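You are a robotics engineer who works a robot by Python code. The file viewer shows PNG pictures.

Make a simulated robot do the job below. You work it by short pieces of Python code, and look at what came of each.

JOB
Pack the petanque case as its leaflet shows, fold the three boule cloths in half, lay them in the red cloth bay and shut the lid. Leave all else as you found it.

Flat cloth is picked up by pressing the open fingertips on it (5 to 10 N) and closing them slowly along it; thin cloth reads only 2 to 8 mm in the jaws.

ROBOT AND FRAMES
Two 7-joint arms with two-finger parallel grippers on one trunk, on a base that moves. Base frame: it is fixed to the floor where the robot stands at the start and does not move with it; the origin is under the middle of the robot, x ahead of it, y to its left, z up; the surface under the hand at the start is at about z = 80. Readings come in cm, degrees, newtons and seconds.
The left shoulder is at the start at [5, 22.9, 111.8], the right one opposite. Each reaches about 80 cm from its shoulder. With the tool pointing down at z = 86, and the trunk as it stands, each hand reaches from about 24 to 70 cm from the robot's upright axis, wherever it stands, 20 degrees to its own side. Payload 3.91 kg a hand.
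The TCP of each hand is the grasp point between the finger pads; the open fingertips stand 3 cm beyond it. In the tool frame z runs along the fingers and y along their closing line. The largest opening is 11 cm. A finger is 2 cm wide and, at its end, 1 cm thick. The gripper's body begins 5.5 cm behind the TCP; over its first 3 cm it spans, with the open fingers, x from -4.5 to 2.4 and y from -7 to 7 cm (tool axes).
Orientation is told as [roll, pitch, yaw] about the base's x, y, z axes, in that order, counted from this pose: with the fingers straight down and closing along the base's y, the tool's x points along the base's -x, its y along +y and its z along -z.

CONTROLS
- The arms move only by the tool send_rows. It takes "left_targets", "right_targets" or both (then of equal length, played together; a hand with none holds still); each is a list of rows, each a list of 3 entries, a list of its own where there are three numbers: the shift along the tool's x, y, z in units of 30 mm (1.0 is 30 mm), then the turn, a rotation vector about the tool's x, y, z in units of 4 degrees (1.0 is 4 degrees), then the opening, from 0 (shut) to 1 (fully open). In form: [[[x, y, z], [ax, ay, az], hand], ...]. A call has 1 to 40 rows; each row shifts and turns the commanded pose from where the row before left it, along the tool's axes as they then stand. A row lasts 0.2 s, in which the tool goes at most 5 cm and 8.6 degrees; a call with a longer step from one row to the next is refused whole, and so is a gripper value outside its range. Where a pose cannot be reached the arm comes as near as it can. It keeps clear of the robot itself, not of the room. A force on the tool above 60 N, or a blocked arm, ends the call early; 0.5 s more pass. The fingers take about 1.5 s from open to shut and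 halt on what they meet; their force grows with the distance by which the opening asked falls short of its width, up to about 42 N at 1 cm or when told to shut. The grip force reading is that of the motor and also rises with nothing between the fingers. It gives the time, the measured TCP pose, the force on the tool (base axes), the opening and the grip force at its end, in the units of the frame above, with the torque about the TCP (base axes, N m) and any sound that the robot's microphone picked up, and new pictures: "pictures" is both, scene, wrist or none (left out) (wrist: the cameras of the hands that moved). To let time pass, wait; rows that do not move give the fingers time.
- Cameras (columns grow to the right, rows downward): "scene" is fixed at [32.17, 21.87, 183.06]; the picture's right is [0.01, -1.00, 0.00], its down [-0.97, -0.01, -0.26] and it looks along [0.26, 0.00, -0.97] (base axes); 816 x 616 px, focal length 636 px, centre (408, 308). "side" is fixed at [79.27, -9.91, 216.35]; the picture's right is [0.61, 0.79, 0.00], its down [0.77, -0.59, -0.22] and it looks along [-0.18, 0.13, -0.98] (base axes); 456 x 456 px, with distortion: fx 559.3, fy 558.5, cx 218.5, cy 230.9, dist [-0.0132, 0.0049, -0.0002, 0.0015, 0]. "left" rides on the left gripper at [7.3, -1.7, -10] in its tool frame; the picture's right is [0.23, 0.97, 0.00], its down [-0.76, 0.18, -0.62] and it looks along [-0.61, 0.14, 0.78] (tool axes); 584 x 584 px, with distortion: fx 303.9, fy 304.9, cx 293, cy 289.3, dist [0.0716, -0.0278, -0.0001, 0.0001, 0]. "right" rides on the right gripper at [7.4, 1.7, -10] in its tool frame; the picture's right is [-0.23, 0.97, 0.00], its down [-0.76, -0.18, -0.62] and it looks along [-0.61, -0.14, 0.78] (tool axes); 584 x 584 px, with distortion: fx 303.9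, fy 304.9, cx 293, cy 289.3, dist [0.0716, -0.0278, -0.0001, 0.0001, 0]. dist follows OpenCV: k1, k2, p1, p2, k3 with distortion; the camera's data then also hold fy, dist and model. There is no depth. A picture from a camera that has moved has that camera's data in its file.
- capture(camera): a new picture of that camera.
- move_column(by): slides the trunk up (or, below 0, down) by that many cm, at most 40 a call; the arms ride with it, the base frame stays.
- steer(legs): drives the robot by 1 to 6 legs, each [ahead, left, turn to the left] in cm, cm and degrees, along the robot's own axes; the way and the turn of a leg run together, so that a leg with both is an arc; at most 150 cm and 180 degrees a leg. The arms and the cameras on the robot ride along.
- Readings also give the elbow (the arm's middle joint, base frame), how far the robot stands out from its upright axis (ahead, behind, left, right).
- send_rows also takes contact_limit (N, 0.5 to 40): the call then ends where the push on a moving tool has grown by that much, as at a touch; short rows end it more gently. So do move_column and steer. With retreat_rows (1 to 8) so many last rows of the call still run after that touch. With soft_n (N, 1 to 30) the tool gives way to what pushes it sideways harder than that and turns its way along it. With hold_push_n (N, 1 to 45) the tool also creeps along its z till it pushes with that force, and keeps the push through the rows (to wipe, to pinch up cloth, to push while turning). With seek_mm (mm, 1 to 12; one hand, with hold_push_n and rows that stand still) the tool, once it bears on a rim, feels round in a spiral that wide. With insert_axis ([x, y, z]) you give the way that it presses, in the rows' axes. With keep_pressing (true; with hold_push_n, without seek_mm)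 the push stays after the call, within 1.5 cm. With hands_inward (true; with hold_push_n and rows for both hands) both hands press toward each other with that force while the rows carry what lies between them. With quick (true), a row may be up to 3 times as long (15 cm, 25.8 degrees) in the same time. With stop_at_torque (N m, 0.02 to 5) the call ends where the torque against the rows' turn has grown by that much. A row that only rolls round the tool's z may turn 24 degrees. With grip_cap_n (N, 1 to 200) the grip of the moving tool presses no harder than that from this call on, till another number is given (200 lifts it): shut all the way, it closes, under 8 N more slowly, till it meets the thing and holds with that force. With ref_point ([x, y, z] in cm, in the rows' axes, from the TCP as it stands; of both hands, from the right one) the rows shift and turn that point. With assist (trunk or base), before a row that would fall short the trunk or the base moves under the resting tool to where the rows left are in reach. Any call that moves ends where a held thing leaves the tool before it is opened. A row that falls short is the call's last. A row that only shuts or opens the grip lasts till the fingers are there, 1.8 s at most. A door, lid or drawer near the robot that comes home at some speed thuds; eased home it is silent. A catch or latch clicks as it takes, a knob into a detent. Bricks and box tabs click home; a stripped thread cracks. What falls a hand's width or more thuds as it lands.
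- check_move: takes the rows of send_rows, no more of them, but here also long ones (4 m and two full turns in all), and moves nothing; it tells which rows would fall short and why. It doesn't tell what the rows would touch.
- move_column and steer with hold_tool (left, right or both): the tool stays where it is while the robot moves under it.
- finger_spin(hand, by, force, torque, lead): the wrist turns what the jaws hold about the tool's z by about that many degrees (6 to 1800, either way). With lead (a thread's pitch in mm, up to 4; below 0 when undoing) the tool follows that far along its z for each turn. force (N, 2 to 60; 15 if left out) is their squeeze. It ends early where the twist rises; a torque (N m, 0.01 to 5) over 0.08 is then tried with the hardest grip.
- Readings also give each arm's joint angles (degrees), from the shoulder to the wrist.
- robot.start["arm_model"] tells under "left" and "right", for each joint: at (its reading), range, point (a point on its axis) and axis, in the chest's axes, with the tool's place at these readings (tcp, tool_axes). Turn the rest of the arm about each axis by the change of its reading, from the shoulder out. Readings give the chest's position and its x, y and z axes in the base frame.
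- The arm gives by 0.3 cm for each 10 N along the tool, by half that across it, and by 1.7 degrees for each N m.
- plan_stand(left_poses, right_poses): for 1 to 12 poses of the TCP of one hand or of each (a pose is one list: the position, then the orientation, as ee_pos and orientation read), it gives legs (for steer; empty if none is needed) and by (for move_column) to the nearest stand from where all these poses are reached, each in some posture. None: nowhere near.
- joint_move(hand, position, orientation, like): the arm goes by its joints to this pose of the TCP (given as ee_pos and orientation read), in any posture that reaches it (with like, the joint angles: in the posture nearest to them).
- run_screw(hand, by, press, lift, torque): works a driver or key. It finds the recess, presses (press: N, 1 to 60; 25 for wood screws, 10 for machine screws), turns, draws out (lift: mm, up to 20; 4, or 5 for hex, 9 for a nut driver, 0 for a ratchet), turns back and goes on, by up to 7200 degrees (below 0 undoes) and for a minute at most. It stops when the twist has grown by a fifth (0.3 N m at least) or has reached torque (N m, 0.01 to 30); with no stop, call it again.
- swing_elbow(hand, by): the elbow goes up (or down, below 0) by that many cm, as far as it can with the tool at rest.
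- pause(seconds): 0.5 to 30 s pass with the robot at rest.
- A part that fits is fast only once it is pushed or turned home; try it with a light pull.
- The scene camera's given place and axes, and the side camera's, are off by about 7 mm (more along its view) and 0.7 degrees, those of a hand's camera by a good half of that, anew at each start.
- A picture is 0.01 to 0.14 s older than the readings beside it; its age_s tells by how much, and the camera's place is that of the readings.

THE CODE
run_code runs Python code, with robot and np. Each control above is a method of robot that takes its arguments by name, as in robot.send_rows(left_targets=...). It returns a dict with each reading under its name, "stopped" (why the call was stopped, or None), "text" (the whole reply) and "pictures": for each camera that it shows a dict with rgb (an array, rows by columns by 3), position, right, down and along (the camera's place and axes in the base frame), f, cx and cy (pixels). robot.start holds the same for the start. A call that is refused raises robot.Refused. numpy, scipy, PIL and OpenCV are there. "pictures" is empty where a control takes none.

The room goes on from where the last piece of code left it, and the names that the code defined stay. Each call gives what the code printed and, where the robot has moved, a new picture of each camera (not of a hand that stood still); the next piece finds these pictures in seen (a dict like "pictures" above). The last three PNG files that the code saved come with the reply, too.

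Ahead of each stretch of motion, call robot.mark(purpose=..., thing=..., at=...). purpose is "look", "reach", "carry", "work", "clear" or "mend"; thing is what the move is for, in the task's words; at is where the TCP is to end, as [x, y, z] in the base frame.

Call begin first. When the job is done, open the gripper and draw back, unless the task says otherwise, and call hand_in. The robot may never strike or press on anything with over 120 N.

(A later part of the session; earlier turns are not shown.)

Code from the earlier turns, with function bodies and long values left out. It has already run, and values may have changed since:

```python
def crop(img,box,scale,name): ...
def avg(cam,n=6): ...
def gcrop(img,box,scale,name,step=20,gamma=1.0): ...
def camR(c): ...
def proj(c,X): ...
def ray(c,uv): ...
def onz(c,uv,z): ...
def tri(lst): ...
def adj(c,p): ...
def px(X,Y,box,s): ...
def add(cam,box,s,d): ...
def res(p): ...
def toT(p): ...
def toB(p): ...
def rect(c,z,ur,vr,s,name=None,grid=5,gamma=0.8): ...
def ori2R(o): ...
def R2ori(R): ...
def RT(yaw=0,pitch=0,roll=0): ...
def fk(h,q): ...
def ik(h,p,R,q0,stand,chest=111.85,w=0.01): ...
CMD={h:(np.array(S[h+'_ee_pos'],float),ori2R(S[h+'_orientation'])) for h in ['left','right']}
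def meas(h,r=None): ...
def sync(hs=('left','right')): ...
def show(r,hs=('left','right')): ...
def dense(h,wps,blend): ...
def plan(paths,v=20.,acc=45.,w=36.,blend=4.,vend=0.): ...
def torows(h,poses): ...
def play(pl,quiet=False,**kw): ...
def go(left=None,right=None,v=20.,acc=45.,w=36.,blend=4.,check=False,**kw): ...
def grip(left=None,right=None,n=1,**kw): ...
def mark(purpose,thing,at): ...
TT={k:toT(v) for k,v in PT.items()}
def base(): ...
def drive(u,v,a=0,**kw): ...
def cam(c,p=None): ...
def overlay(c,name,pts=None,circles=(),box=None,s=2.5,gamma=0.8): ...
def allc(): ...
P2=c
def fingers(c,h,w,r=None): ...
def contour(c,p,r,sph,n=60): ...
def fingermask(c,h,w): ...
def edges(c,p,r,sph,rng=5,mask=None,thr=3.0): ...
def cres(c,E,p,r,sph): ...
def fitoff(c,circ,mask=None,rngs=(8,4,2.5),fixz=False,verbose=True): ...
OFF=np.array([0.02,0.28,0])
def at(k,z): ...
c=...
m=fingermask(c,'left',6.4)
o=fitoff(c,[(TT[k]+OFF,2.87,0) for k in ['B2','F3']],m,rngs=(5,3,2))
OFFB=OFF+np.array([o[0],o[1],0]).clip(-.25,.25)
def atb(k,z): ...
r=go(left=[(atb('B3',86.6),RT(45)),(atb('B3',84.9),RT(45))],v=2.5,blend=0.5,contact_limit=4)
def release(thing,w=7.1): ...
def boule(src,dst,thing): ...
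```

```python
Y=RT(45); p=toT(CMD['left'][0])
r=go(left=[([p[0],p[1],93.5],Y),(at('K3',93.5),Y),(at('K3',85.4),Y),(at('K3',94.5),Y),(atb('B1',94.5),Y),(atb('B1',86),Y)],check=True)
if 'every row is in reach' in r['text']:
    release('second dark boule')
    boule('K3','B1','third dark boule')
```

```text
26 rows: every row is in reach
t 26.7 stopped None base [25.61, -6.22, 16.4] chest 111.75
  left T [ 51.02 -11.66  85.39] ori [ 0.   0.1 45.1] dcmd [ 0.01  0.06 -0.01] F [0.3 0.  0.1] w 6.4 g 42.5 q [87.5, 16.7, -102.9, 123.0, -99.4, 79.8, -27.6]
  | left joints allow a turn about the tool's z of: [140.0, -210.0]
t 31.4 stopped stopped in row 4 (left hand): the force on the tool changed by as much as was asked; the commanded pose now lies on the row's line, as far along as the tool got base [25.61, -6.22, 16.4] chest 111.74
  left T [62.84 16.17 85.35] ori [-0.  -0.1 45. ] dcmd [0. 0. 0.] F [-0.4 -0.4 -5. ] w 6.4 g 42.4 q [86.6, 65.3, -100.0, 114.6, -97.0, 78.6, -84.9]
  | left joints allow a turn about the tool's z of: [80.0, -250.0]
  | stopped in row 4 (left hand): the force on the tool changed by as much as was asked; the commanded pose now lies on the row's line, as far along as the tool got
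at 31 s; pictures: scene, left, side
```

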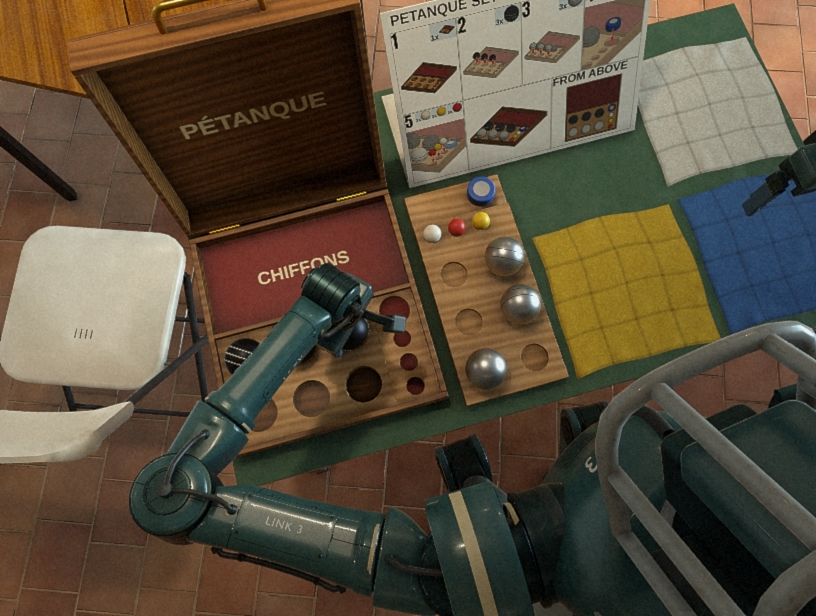

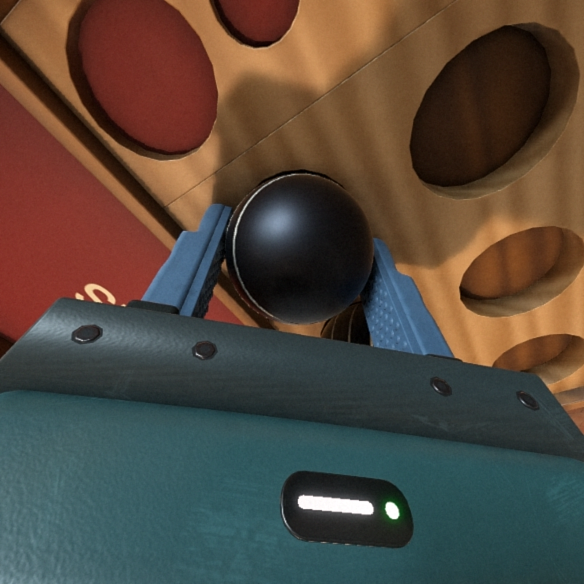

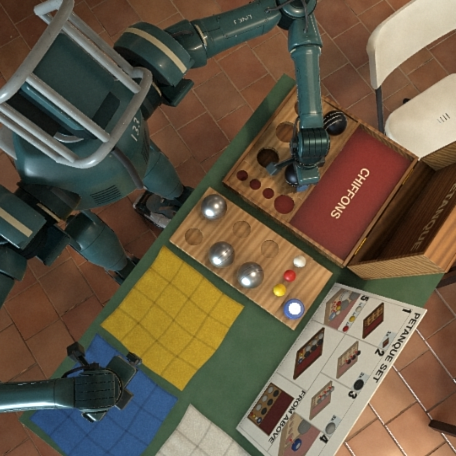

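```python
PT_pocket=cam('left',avg('left',5)); PT_pocket['tool']=meas('left')
m=fingermask(PT_pocket,'left',6.4)
for k,rr in [('T',2.5),('F1',2.87),('F2',2.87)]:
    print(k,end=' '); fitoff(PT_pocket,[(TT[k]+OFF,rr,0)],m,rngs=(6,3,2),fixz=True)
o=fitoff(PT_pocket,[(TT[k]+OFF,rr,0) for k,rr in [('T',2.5),('F1',2.87),('F2',2.87),('J1',1.42)]],m,rngs=(6,3,2))
overlay(PT_pocket,'a.png',{},[(TT[k]+OFF+o,rr,0) for k,rr in [('T',2.5),('F1',2.87),('F2',2.87),('J1',1.42)]])
release('third dark boule')
boule('S1','F3','first silver boule')
```

```text
T off [0.11 0.07 0.  ] n 43 mad 0.55
F1 off [-0.12  0.07  0.  ] n 61 mad 0.78
F2 off [0.05 0.04 0.  ] n 55 mad 0.54
off [-0.02  0.03  0.09] n 189 mad 0.89
t 35.7 stopped None base [25.61, -6.22, 16.4] chest 111.97
  left T [ 68.01 -11.76  85.43] ori [ 0.   0.3 45.2] dcmd [-0.   -0.02  0.03] F [-0.4  0.3 -0.2] w 6.4 g 42.4 q [85.9, 15.1, -98.4, 88.7, -93.5, 80.4, -60.6]
  | left joints allow a turn about the tool's z of: [110.0, -230.0]
t 41.2 stopped stopped in row 4 (left hand): the force on the tool changed by as much as was asked; the commanded pose now lies on the row's line, as far along as the tool got base [25.61, -6.22, 16.4] chest 111.61
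  left T [54.15 33.04 85.49] ori [-0.1  0.  45. ] dcmd [0. 0. 0.] F [ 0.7  0.1 -5. ] w 6.4 g 41.6 q [85.9, 96.9, -100.0, 116.0, -95.8, 77.0, -115.3]
  | left joints allow a turn about the tool's z of: [50.0, -280.0]
  | stopped in row 4 (left hand): the force on the tool changed by as much as was asked; the commanded pose now lies on the row's line, as far along as the tool got
at 41 s; pictures: scene, left, side, a.png
```

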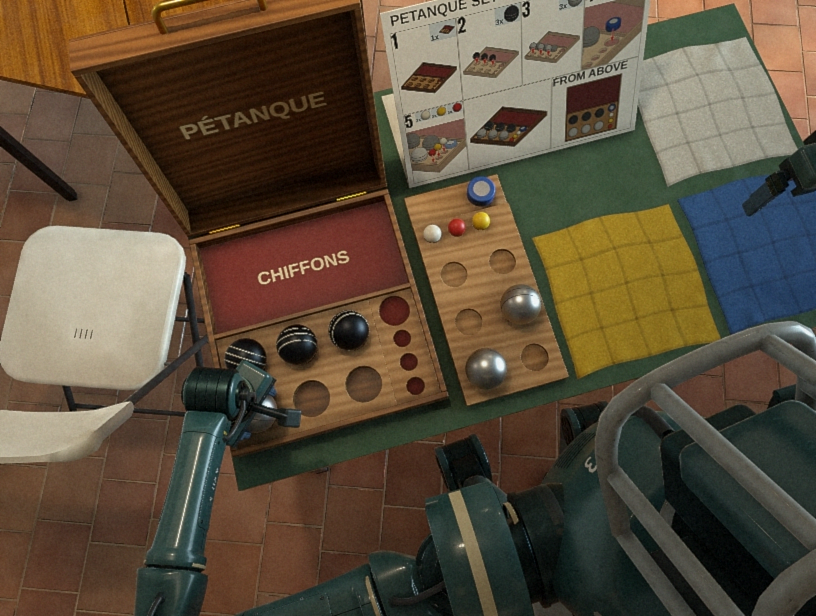

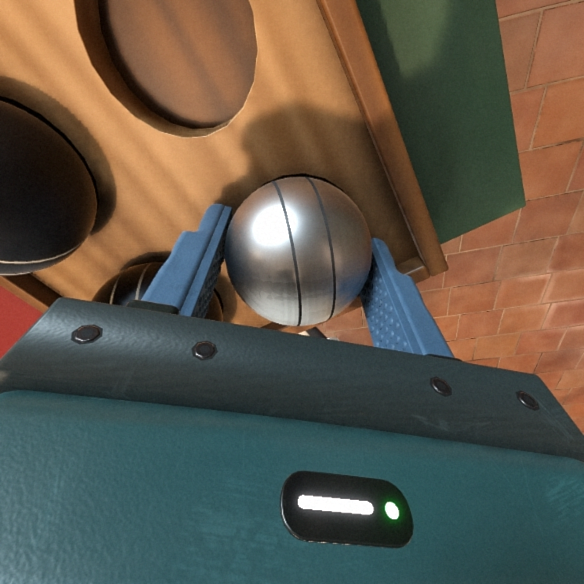

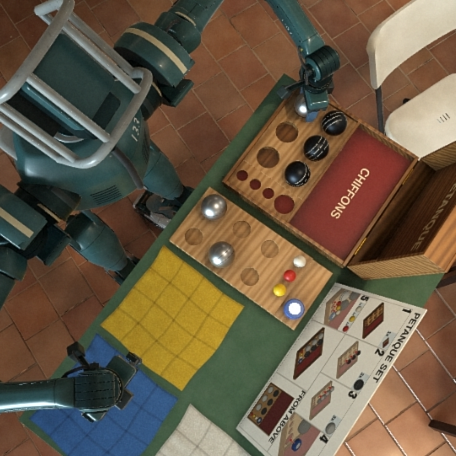

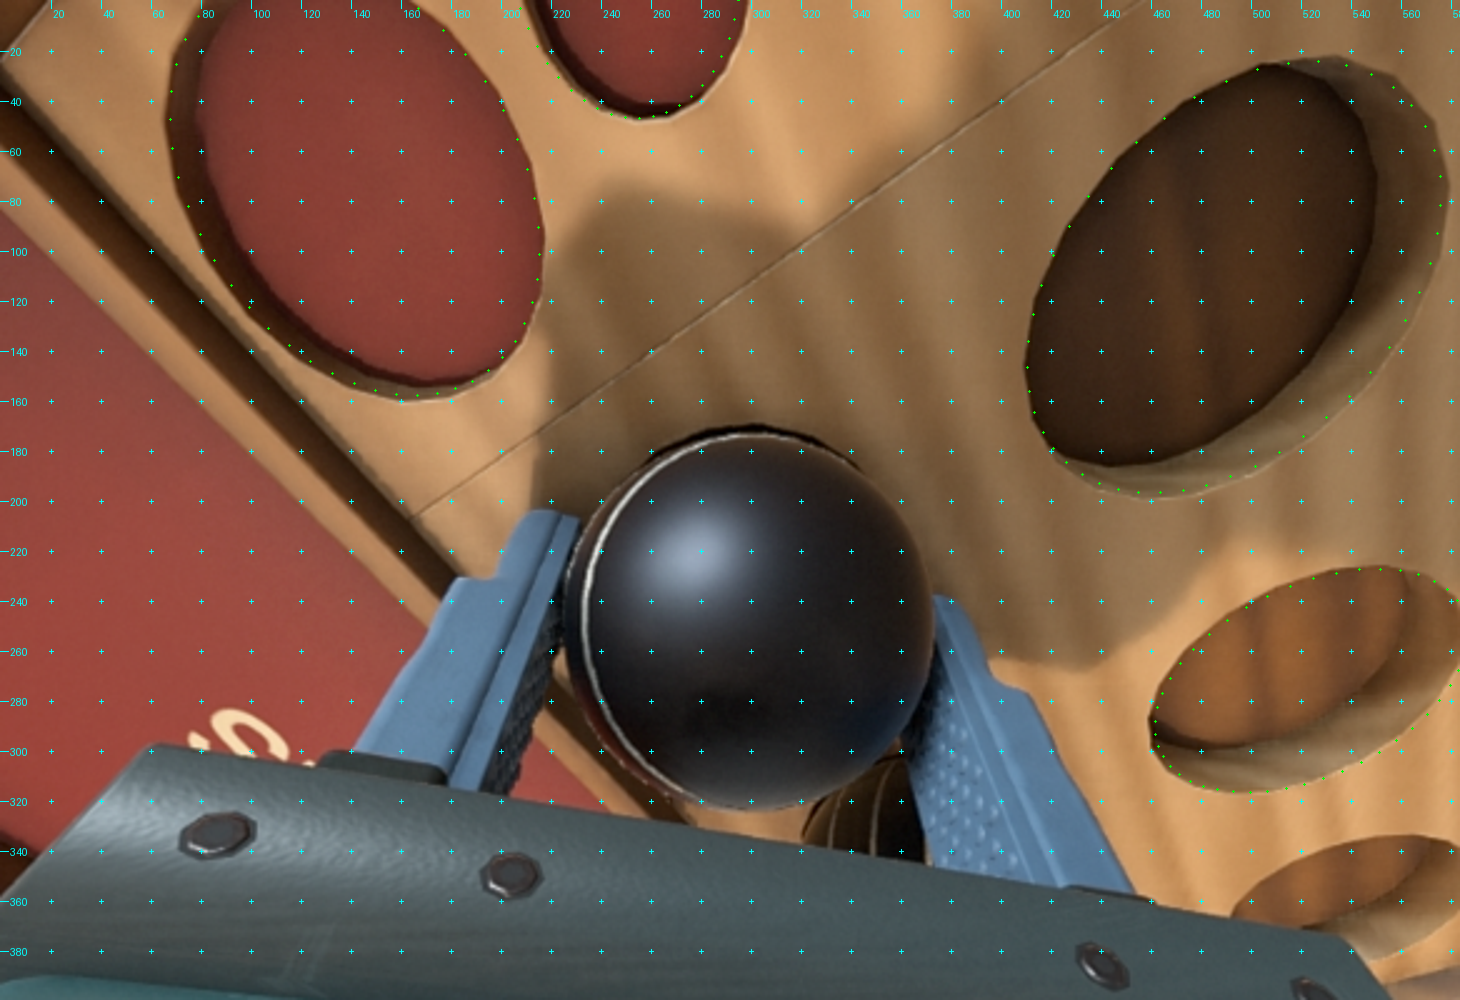

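```python
OFFB=OFF+np.array([-0.02,0.03,0])
release('first silver boule')
ok=boule('S2','F2','second silver boule')
if ok and 85.1<toT(meas('left')[0])[2]<85.8:
    p=toT(CMD['left'][0])
    r=go(left=[([p[0],p[1],93.5],Y),(at('S3',93.5),Y),(at('S3',85.4),Y),(at('S3',94.5),Y),(atb('F1',94.5),Y),(atb('F1',86),Y)],check=True)
    if 'every row is in reach' in r['text']:
        release('second silver boule')
        boule('S3','F1','third silver boule')
```

```text
t 46.4 stopped None base [25.61, -6.21, 16.4] chest 111.41
  left T [ 59.51 -11.73  85.48] ori [ 0.   0.1 45.2] dcmd [0.05 0.04 0.08] F [0.1 1.2 1.7] w 6.4 g 42.2 q [84.5, 18.6, -97.2, 108.0, -97.7, 83.1, -44.7]
  | left joints allow a turn about the tool's z of: [120.0, -230.0]
t 51.1 stopped stopped in row 4 (left hand): the force on the tool changed by as much as was asked; the commanded pose now lies on the row's line, as far along as the tool got base [25.61, -6.22, 16.4] chest 111.57
  left T [54.15 24.52 85.51] ori [ 0.1  0.1 45.1] dcmd [0. 0. 0.] F [ 0.5  0.5 -5.2] w 6.4 g 41.8 q [78.5, 89.5, -93.5, 126.7, -99.1, 78.2, -96.9]
  | left joints allow a turn about the tool's z of: [70.0, -270.0]
  | stopped in row 4 (left hand): the force on the tool changed by as much as was asked; the commanded pose now lies on the row's line, as far along as the tool got
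20 rows: every row is in reach
t 55.7 stopped None base [25.61, -6.22, 16.4] chest 111.54
  left T [50.97 -3.25 85.37] ori [ 0.2  0.  45.1] dcmd [-0.01 -0.03 -0.03] F [ 0.3  0.  -0.1] w 6.4 g 41.5 q [78.9, 36.0, -95.8, 133.6, -104.9, 87.4, -36.5]
  | left joints allow a turn about the tool's z of: [140.0, -220.0]
t 59.7 stopped stopped in row 4 (left hand): the force on the tool changed by as much as was asked; the commanded pose now lies on the row's line, as far along as the tool got base [25.61, -6.22, 16.4] chest 111.68
  left T [54.13 15.97 85.37] ori [-0.  -0.1 45. ] dcmd [0. 0. 0.] F [-0.1  0.4 -4.9] w 6.4 g 42.4 q [74.5, 76.9, -89.9, 133.1, -103.0, 81.5, -77.8]
  | left joints allow a turn about the tool's z of: [90.0, -250.0]
  | stopped in row 4 (left hand): the force on the tool changed by as much as was asked; the commanded pose now lies on the row's line, as far along as the tool got
at 60 s; pictures: scene, left, side
```

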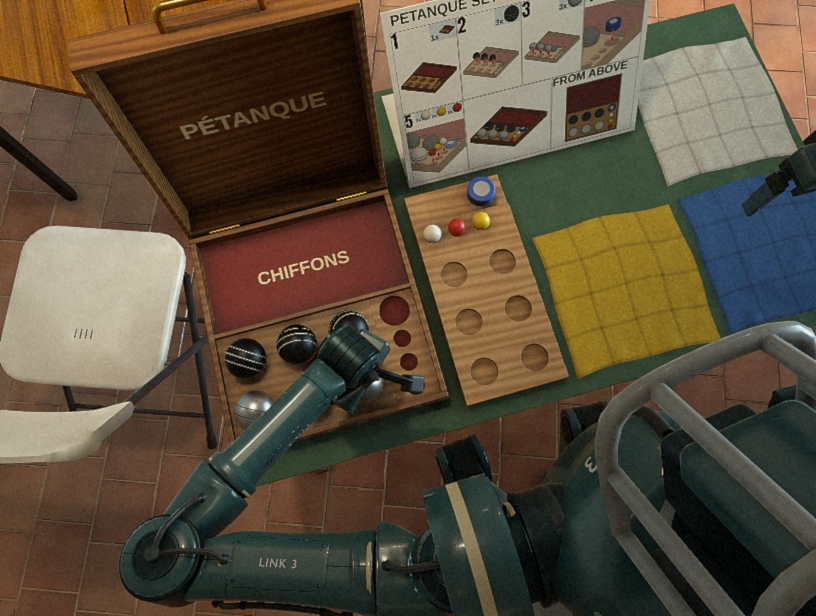

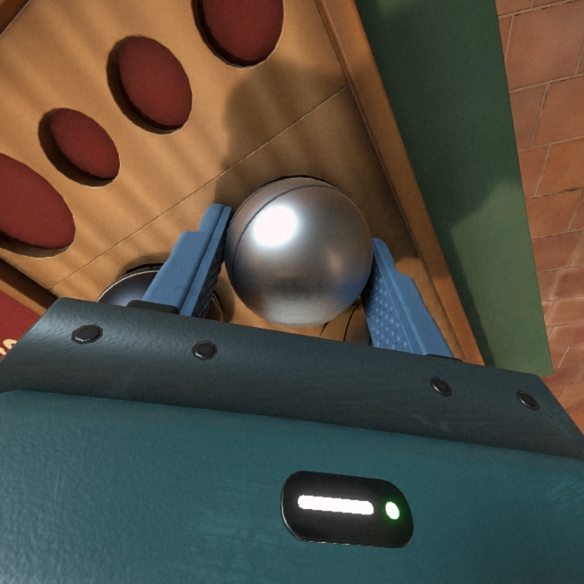

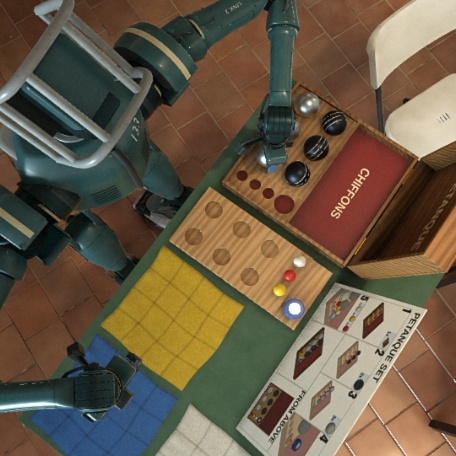

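```python
PJ=cam('left',avg('left',5)); PJ['tool']=meas('left')
m=fingermask(PJ,'left',6.4)
for k,rr in [('J1',1.42),('J2',1.42),('J3',1.42),('T',2.5)]:
    print(k,end=' '); fitoff(PJ,[(TT[k]*[1,1,0]+[0,0,81.85]+OFF,rr,0)],m,rngs=(5,3,2),fixz=True)
t0=TT['T']*[1,1,0]+OFF+[0.03,0.05,81.85]
overlay(PT_pocket,'a.png',{},[(t0,2.52,0),(t0-[0,0,0.7],2.52,0)],box=(40,0,260,180),s=6)
t1=TT['tape']*[1,1,0]+OFF
overlay(P2,'b.png',{},[(t1+[0,0,82.4],2.3,0),(t1+[0,0,80.3],2.4,0)],box=(0,100,140,230),s=9,gamma=0.6)
print(TT['tape'])
```

```text
J1 off [ 0.03 -0.    0.  ] n 61 mad 0.8
J2 off [0.   0.01 0.  ] n 61 mad 0.82
J3 off [-0.01  0.05  0.  ] n 35 mad 0.49
T off [0.12 0.07 0.  ] n 35 mad 0.41
[ 81.17294921 -12.25557748  82.49442256]
at 60 s; pictures: a.png, b.png
```

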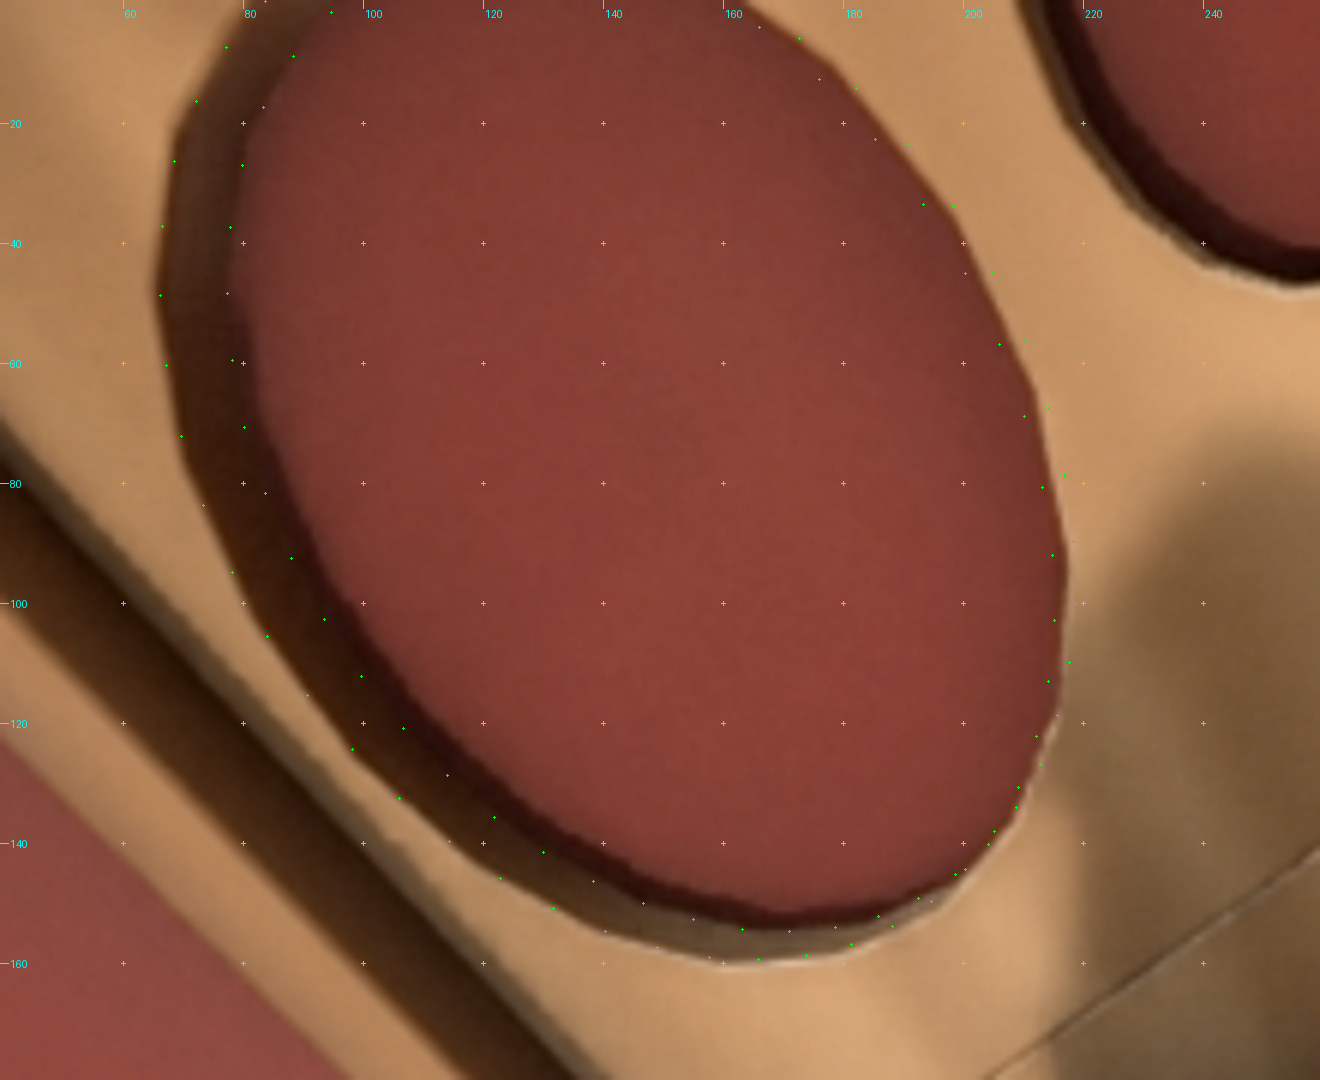

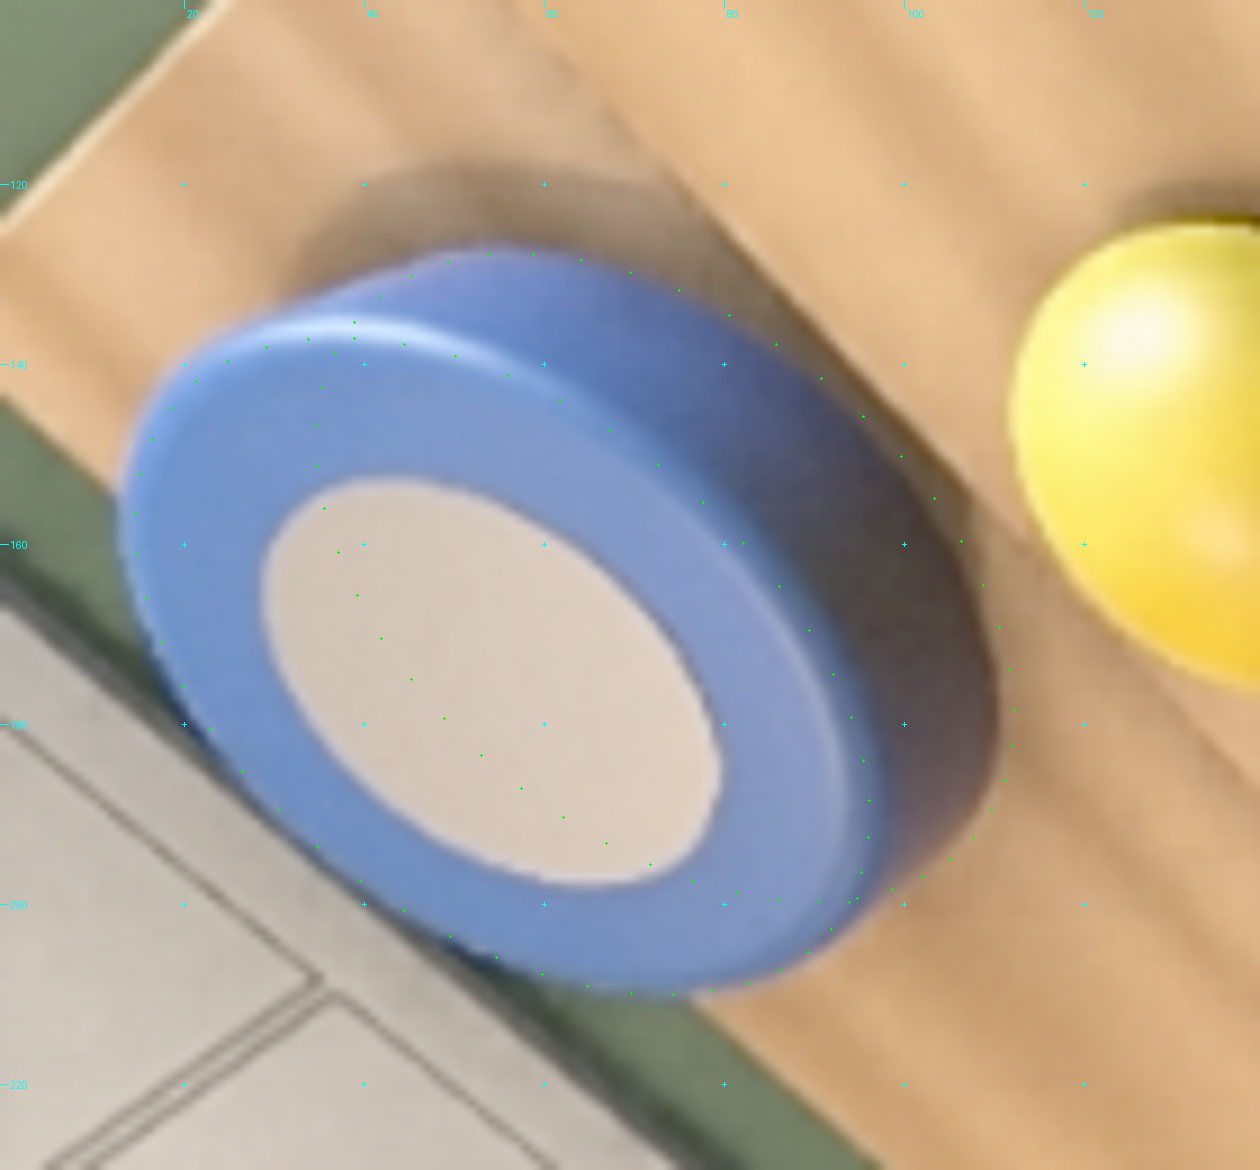

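```python
rect(PT_pocket,82.6,(58,72),(0,14),70,'b.png',grid=1)
p=toT(CMD['left'][0])
wp=[([p[0],p[1],93.5],Y,7.3),(at('tape',93)+[-2,2,0],RT(22),6.8),(at('tape',88),RT(18),6.6)]
r=go(left=wp+[(at('tape',84.3),RT(18))],check=True)
if 'every row is in reach' in r['text']:
    release('third silver boule')
    mark('reach','tape measure',at('tape',88))
    go(left=wp,blend=3.5)
    c=cam('left',avg('left',4)); c['tool']=meas('left'); Ptape=c
    overlay(c,'a.png',{},[(t1+[0,0,82.4],2.3,0),(t1+[0,0,80.3],2.4,0)]+[(TT[k]+OFF,1.5,1) for k in ['jw','jr','jy']])
```

```text
15 rows: every row is in reach
t 63.9 stopped None base [25.61, -6.22, 16.4] chest 111.91
  left T [ 81.14 -12.05  88.04] ori [ 0.  -0.1 18. ] dcmd [-0.05 -0.07  0.04] F [ 0.2 -0.7 -0.6] w 6.8 g 0.0 q [83.5, -0.5, -86.9, 44.6, -96.8, 87.6, -117.0]
  | left joints allow a turn about the tool's z of: [50.0, -290.0]
at 64 s; pictures: scene, left, side, b.png, a.png
```

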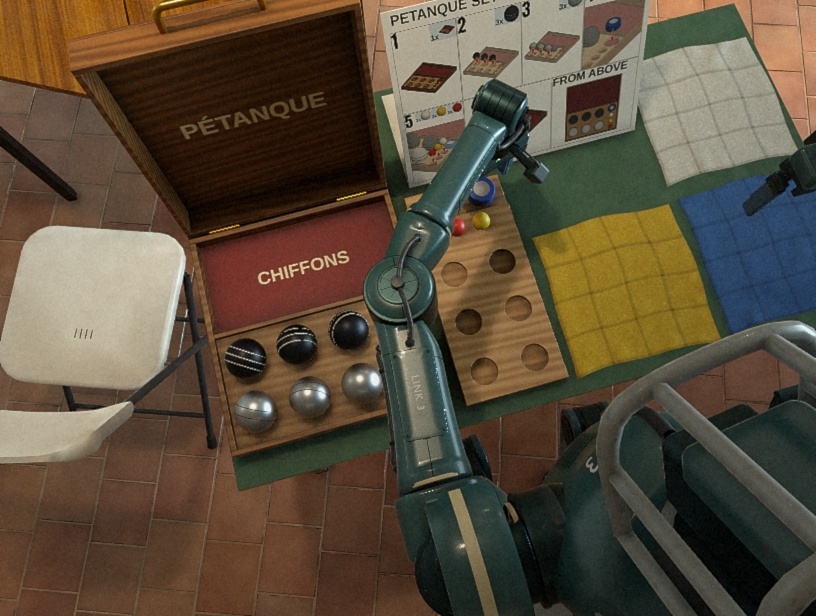

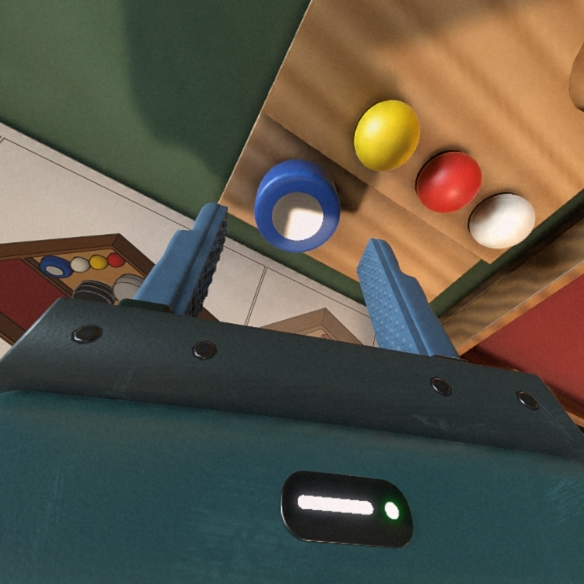

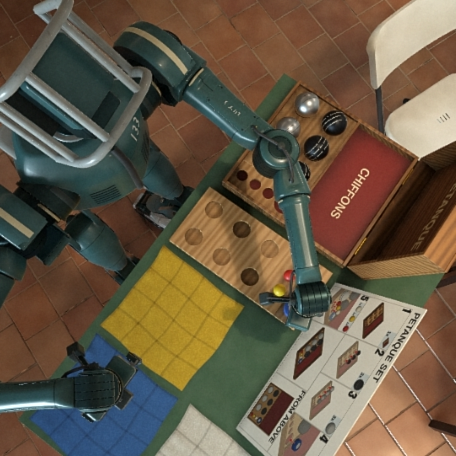

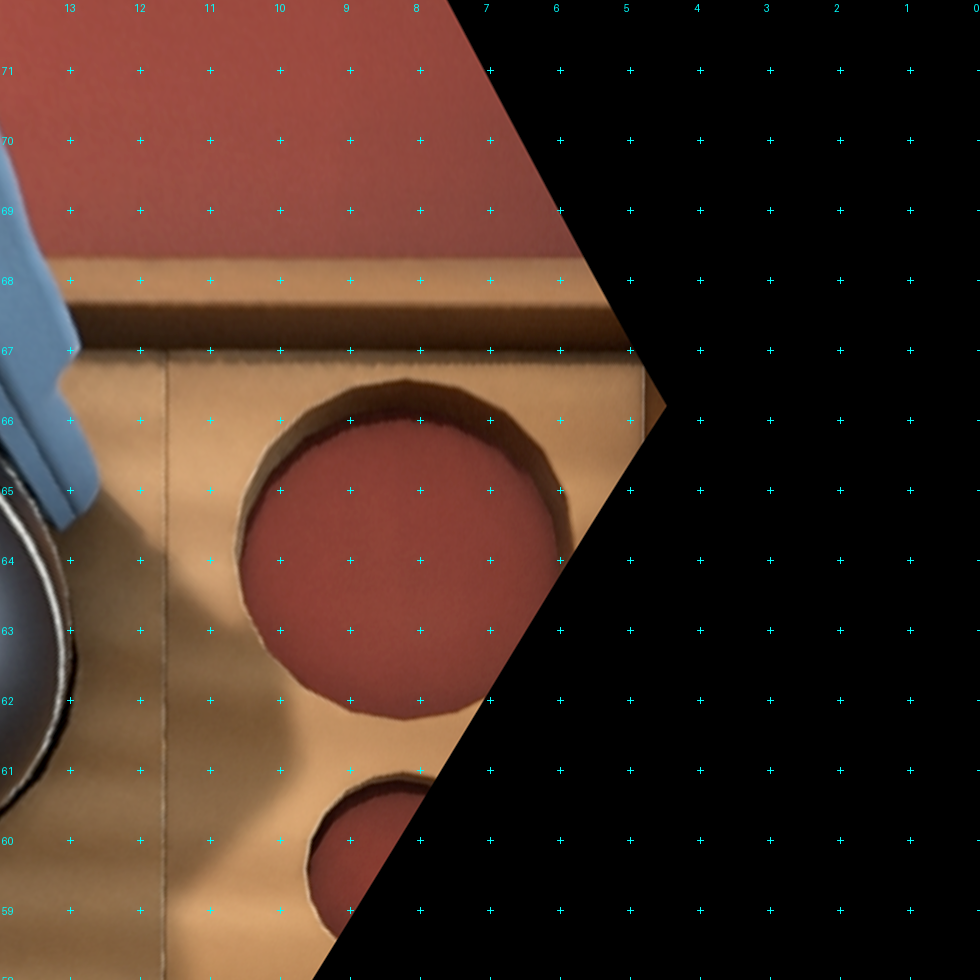

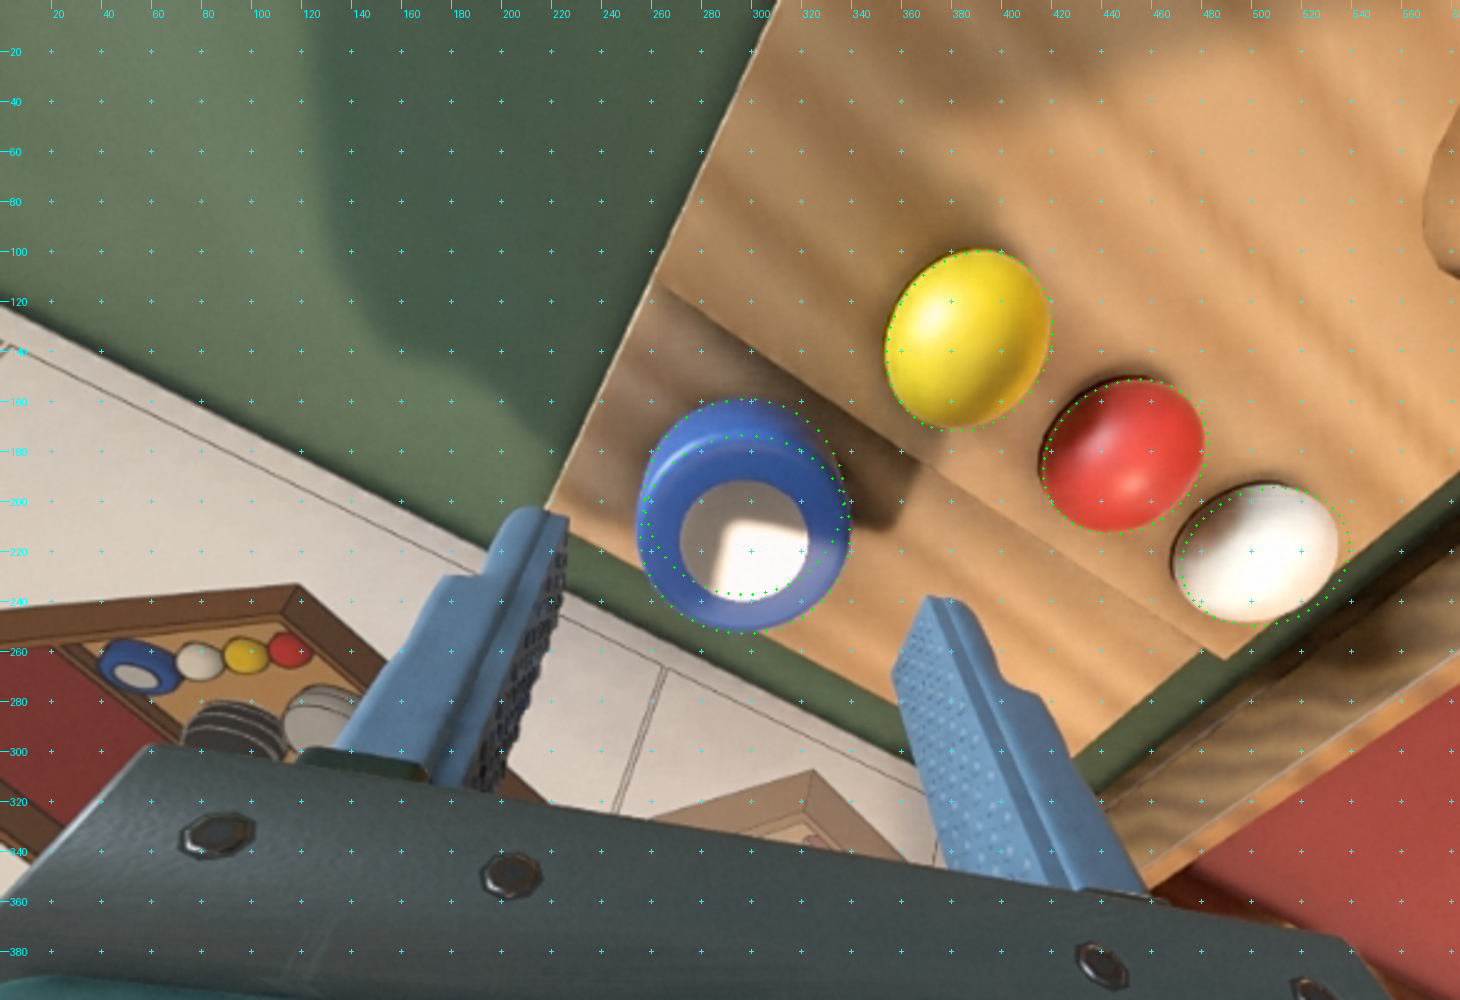

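```python
m=fingermask(Ptape,'left',6.8)
JO={}
for k in ['jw','jr','jy']:
    print(k,end=' '); JO[k]=TT[k]*[1,1,0]+[0,0,81.85]+OFF; JO[k]=JO[k]+fitoff(Ptape,[(JO[k],1.5,1)],m,rngs=(5,3,2),fixz=True)
g=np.array([81.2,-12.0,84.35])
mark('reach','tape measure',g)
go(left=[(g,RT(18),6.2)],v=8)
r=grip(left=3.5,grip_cap_n=20)
tp=np.array([64.48,8.12,87.0])
if 4.3<r['left_gripper_width']<5.0:
    mark('carry','tape measure',tp)
    go(left=[([81.2,-12,90.5],RT(18)),([tp[0],tp[1],91],RT(41)),(tp,RT(41))],blend=3)
    c=cam('left',avg('left',5)); c['tool']=meas('left'); Ph=c
    pt=toT(meas('left')[0]); print(pt)
    overlay(c,'a.png',{},[(pt+[0,0,82.4-84.35],2.3,0),(pt+[0,0,80.3-84.35],2.38,0),(t0,2.54,0)]+[(TT[k]*[1,1,0]+[0,0,81.85]+OFF,1.42,0) for k in ['J1','J2','J3']],box=(150,80,584,340),s=3.6)
```

```text
jw off [ 0.05 -0.23  0.  ] n 61 mad 0.35
jr off [ 0.02 -0.2  -0.  ] n 61 mad 0.3
jy off [-0.01 -0.05 -0.  ] n 61 mad 0.35
t 65.1 stopped None base [25.61, -6.22, 16.4] chest 111.91
  left T [ 81.13 -12.05  84.39] ori [ 0.  0. 18.] dcmd [-0.07 -0.05  0.04] F [ 0.1 -0.2 -0.2] w 6.19 g 0.1 q [80.3, -1.6, -88.3, 42.0, -98.0, 84.1, -118.2]
  | left joints allow a turn about the tool's z of: [50.0, -290.0]
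t 66.4 stopped None base [25.61, -6.22, 16.4] chest 111.91
  left T [ 81.13 -12.05  84.4 ] ori [ 0.  0. 18.] dcmd [-0.07 -0.05  0.05] F [-0.1 -0.2 -0.3] w 4.58 g 19.9 q [80.3, -1.6, -88.3, 42.0, -98.0, 84.1, -118.2]
  | left joints allow a turn about the tool's z of: [50.0, -290.0]
t 69.0 stopped None base [25.61, -6.22, 16.4] chest 111.91
  left T [64.35  8.09 87.03] ori [-0.  -0.1 41.1] dcmd [-0.13 -0.03  0.03] F [-0.1  0.  -0.7] w 4.58 g 19.5 q [78.0, 52.0, -86.5, 112.8, -99.3, 87.4, -78.1]
  | left joints allow a turn about the tool's z of: [90.0, -250.0]
[64.35232976  8.08981175 87.03      ]
at 69 s; pictures: scene, left, side, a.png
```

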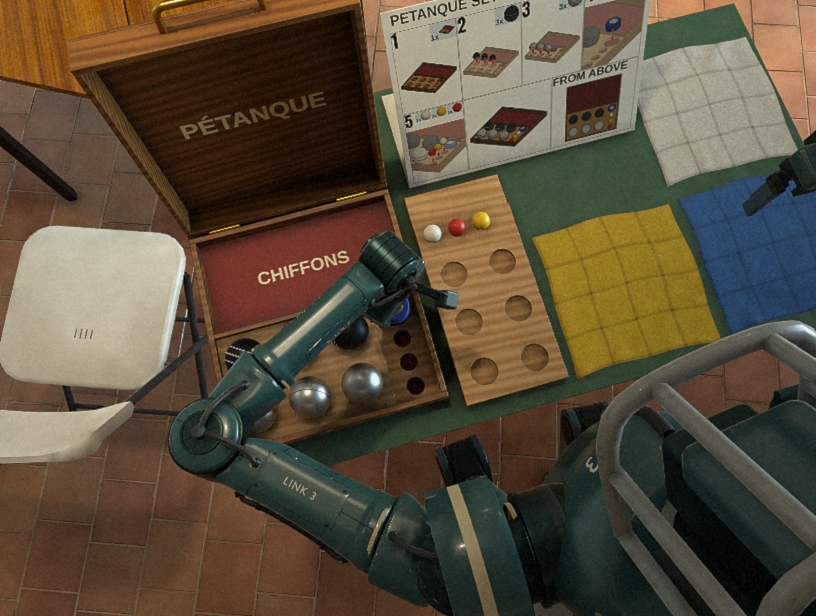

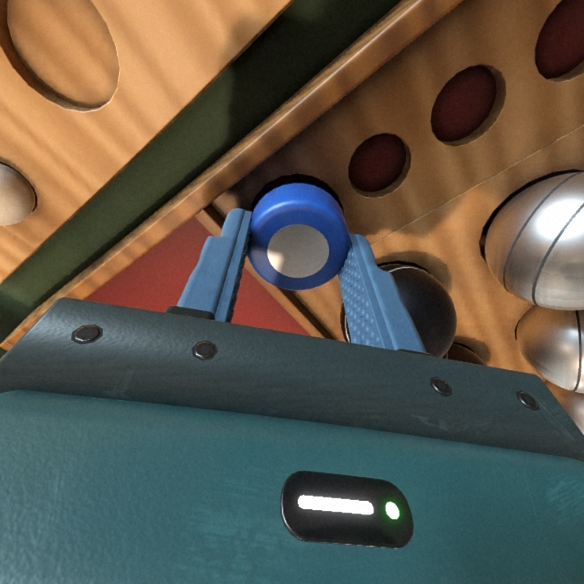

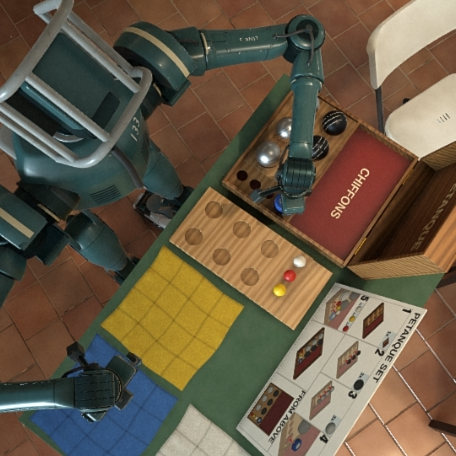

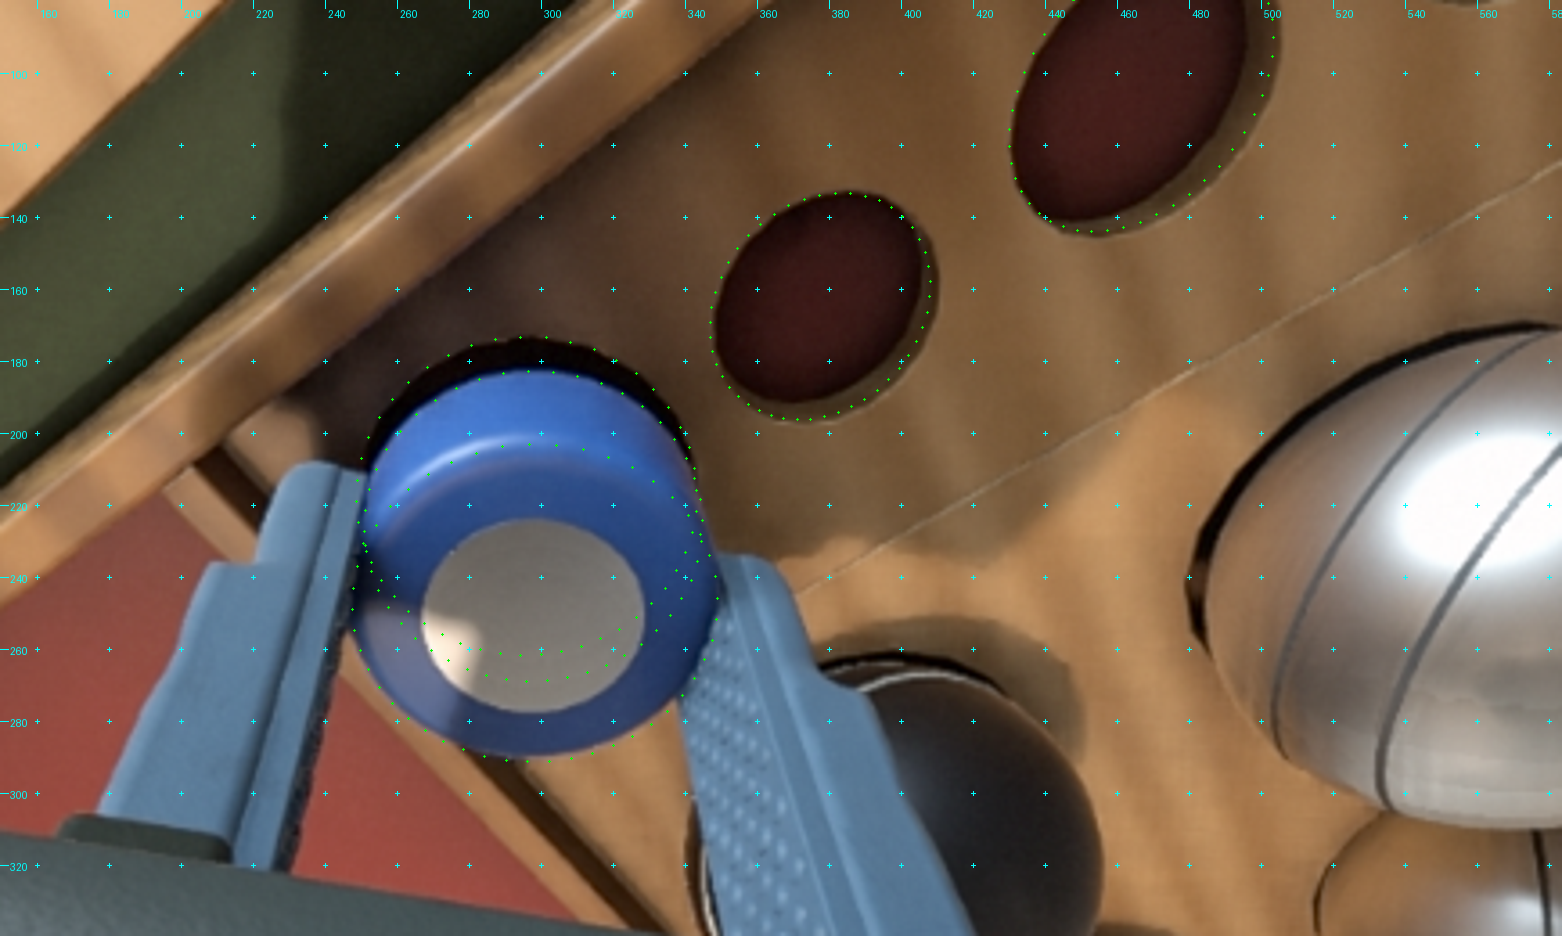

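```python
mark('carry','tape measure',[64.5,8.12,85.2])
r=go(left=[([64.62,8.15,86.3],RT(41)),([64.62,8.15,84.9],RT(41))],v=2.5,blend=0.3,contact_limit=3)
```

```text
t 70.2 stopped stopped in row 4 (left hand): the force on the tool changed by as much as was asked; the commanded pose now lies on the row's line, as far along as the tool got base [25.61, -6.22, 16.4] chest 111.91
  left T [64.47  8.06 86.32] ori [-0.  -0.1 41.1] dcmd [0. 0. 0.] F [-1.1  0.8  0.8] w 4.58 g 19.5 q [77.2, 51.7, -86.8, 112.2, -100.0, 86.7, -78.4]
  | left joints allow a turn about the tool's z of: [90.0, -250.0]
  | stopped in row 4 (left hand): the force on the tool changed by as much as was asked; the commanded pose now lies on the row's line, as far along as the tool got
at 70 s; pictures: scene, left, side
```

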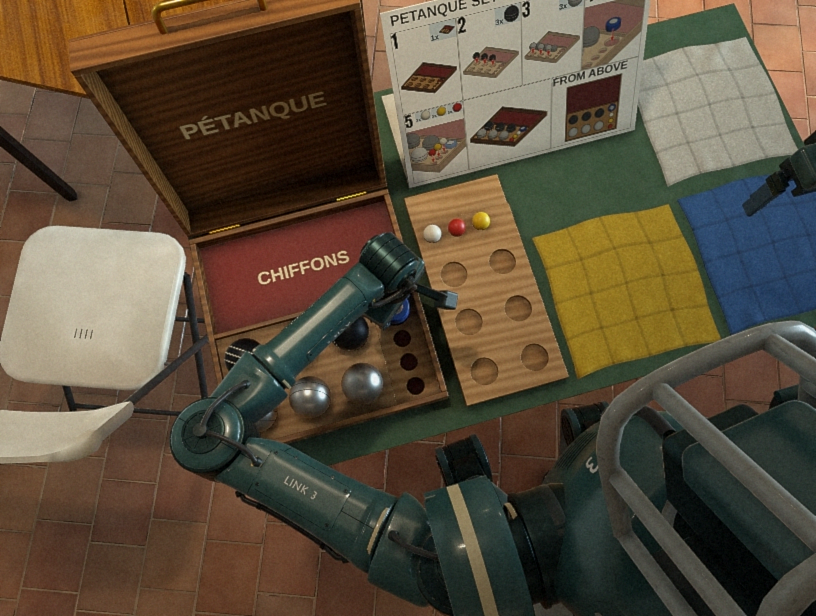

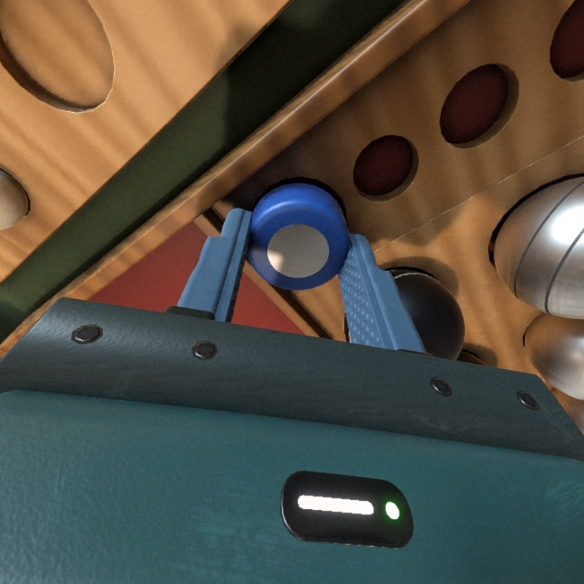

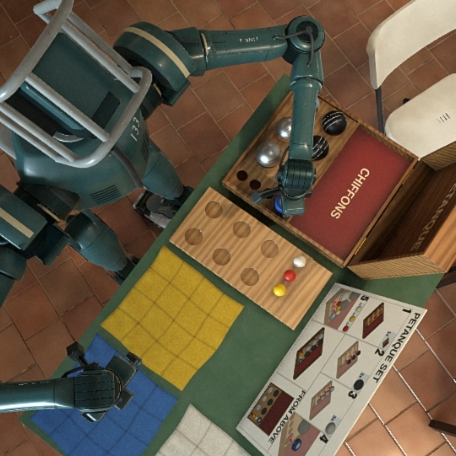

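```python
print(r['text'])
c=cam('left',avg('left',6)); c['tool']=meas('left'); pt=toT(meas('left')[0]); m=fingermask(c,'left',4.6)
o=fitoff(c,[(TT[k]*[1,1,0]+[0,0,81.85]+OFF,1.44,0) for k in ['J1','J2','J3']]+[(TT['F1']*[1,1,0]+OFF+[0,0,83.55],3.2,1)],m,rngs=(4,2.5,2))
print('label',end=' '); ol=fitoff(c,[(pt+[0,0,-1.95],1.38,0)],None,rngs=(5,3,2))
overlay(c,'a.png',{},[(pt+[0,0,-1.95]+ol,1.38,0),(pt+[0,0,-4.1]+ol,2.3,0),(t0+o,2.54,0)],box=(180,140,420,330),s=6,gamma=0.45)
```

```text
time_s: 70.2
left_ee_pos: [59.57, 25.93, 86.32]
left_orientation: [0.0, -0.1, 57.5]
left_ft_force: [-1.3, 0.5, 0.8]
left_torque: [-0.04, -0.02, 0.01]
left_gripper_width: 4.58
left_grasp_force: 19.5
left_joint angles: [77.2, 51.7, -86.8, 112.2, -100.0, 86.7, -78.4]
left_elbow: [36.71, 45.28, 107.42]
right_ee_pos: [71.17, -29.08, 103.99]
right_orientation: [-0.1, -0.2, 16.3]
right_ft_force: [-0.2, 0.2, -0.1]
right_torque: [-0.04, -0.02, 0.0]
right_gripper_width: 11.0
right_grasp_force: 0.1
right_joint angles: [104.1, 75.8, -84.5, 115.0, -78.6, 105.8, -139.0]
right_elbow: [53.99, -52.22, 114.39]
left joints allow a turn about the tool's z of: [90.0, -250.0]
trunk travel left (down, up): [-33.9, 16.4]
robot x, y, heading: [25.61, -6.22, 16.4]
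stands out: [47.0, 30.0, 52.0, 59.0]
chest position: [25.48, -5.95, 111.91]
chest axes: [[0.959, 0.2835, 0.0002], [-0.2835, 0.959, 0.0], [-0.0002, -0.0001, 1.0]]
stopped in row 4 (left hand): the force on the tool changed by as much as was asked; the commanded pose now lies on the row's line, as far along as the tool got
off [-0.06  0.07 -0.01] n 174 mad 0.21
label off [-0.06 -0.13  0.37] n 61 mad 0.01
at 70 s; pictures: a.png
```

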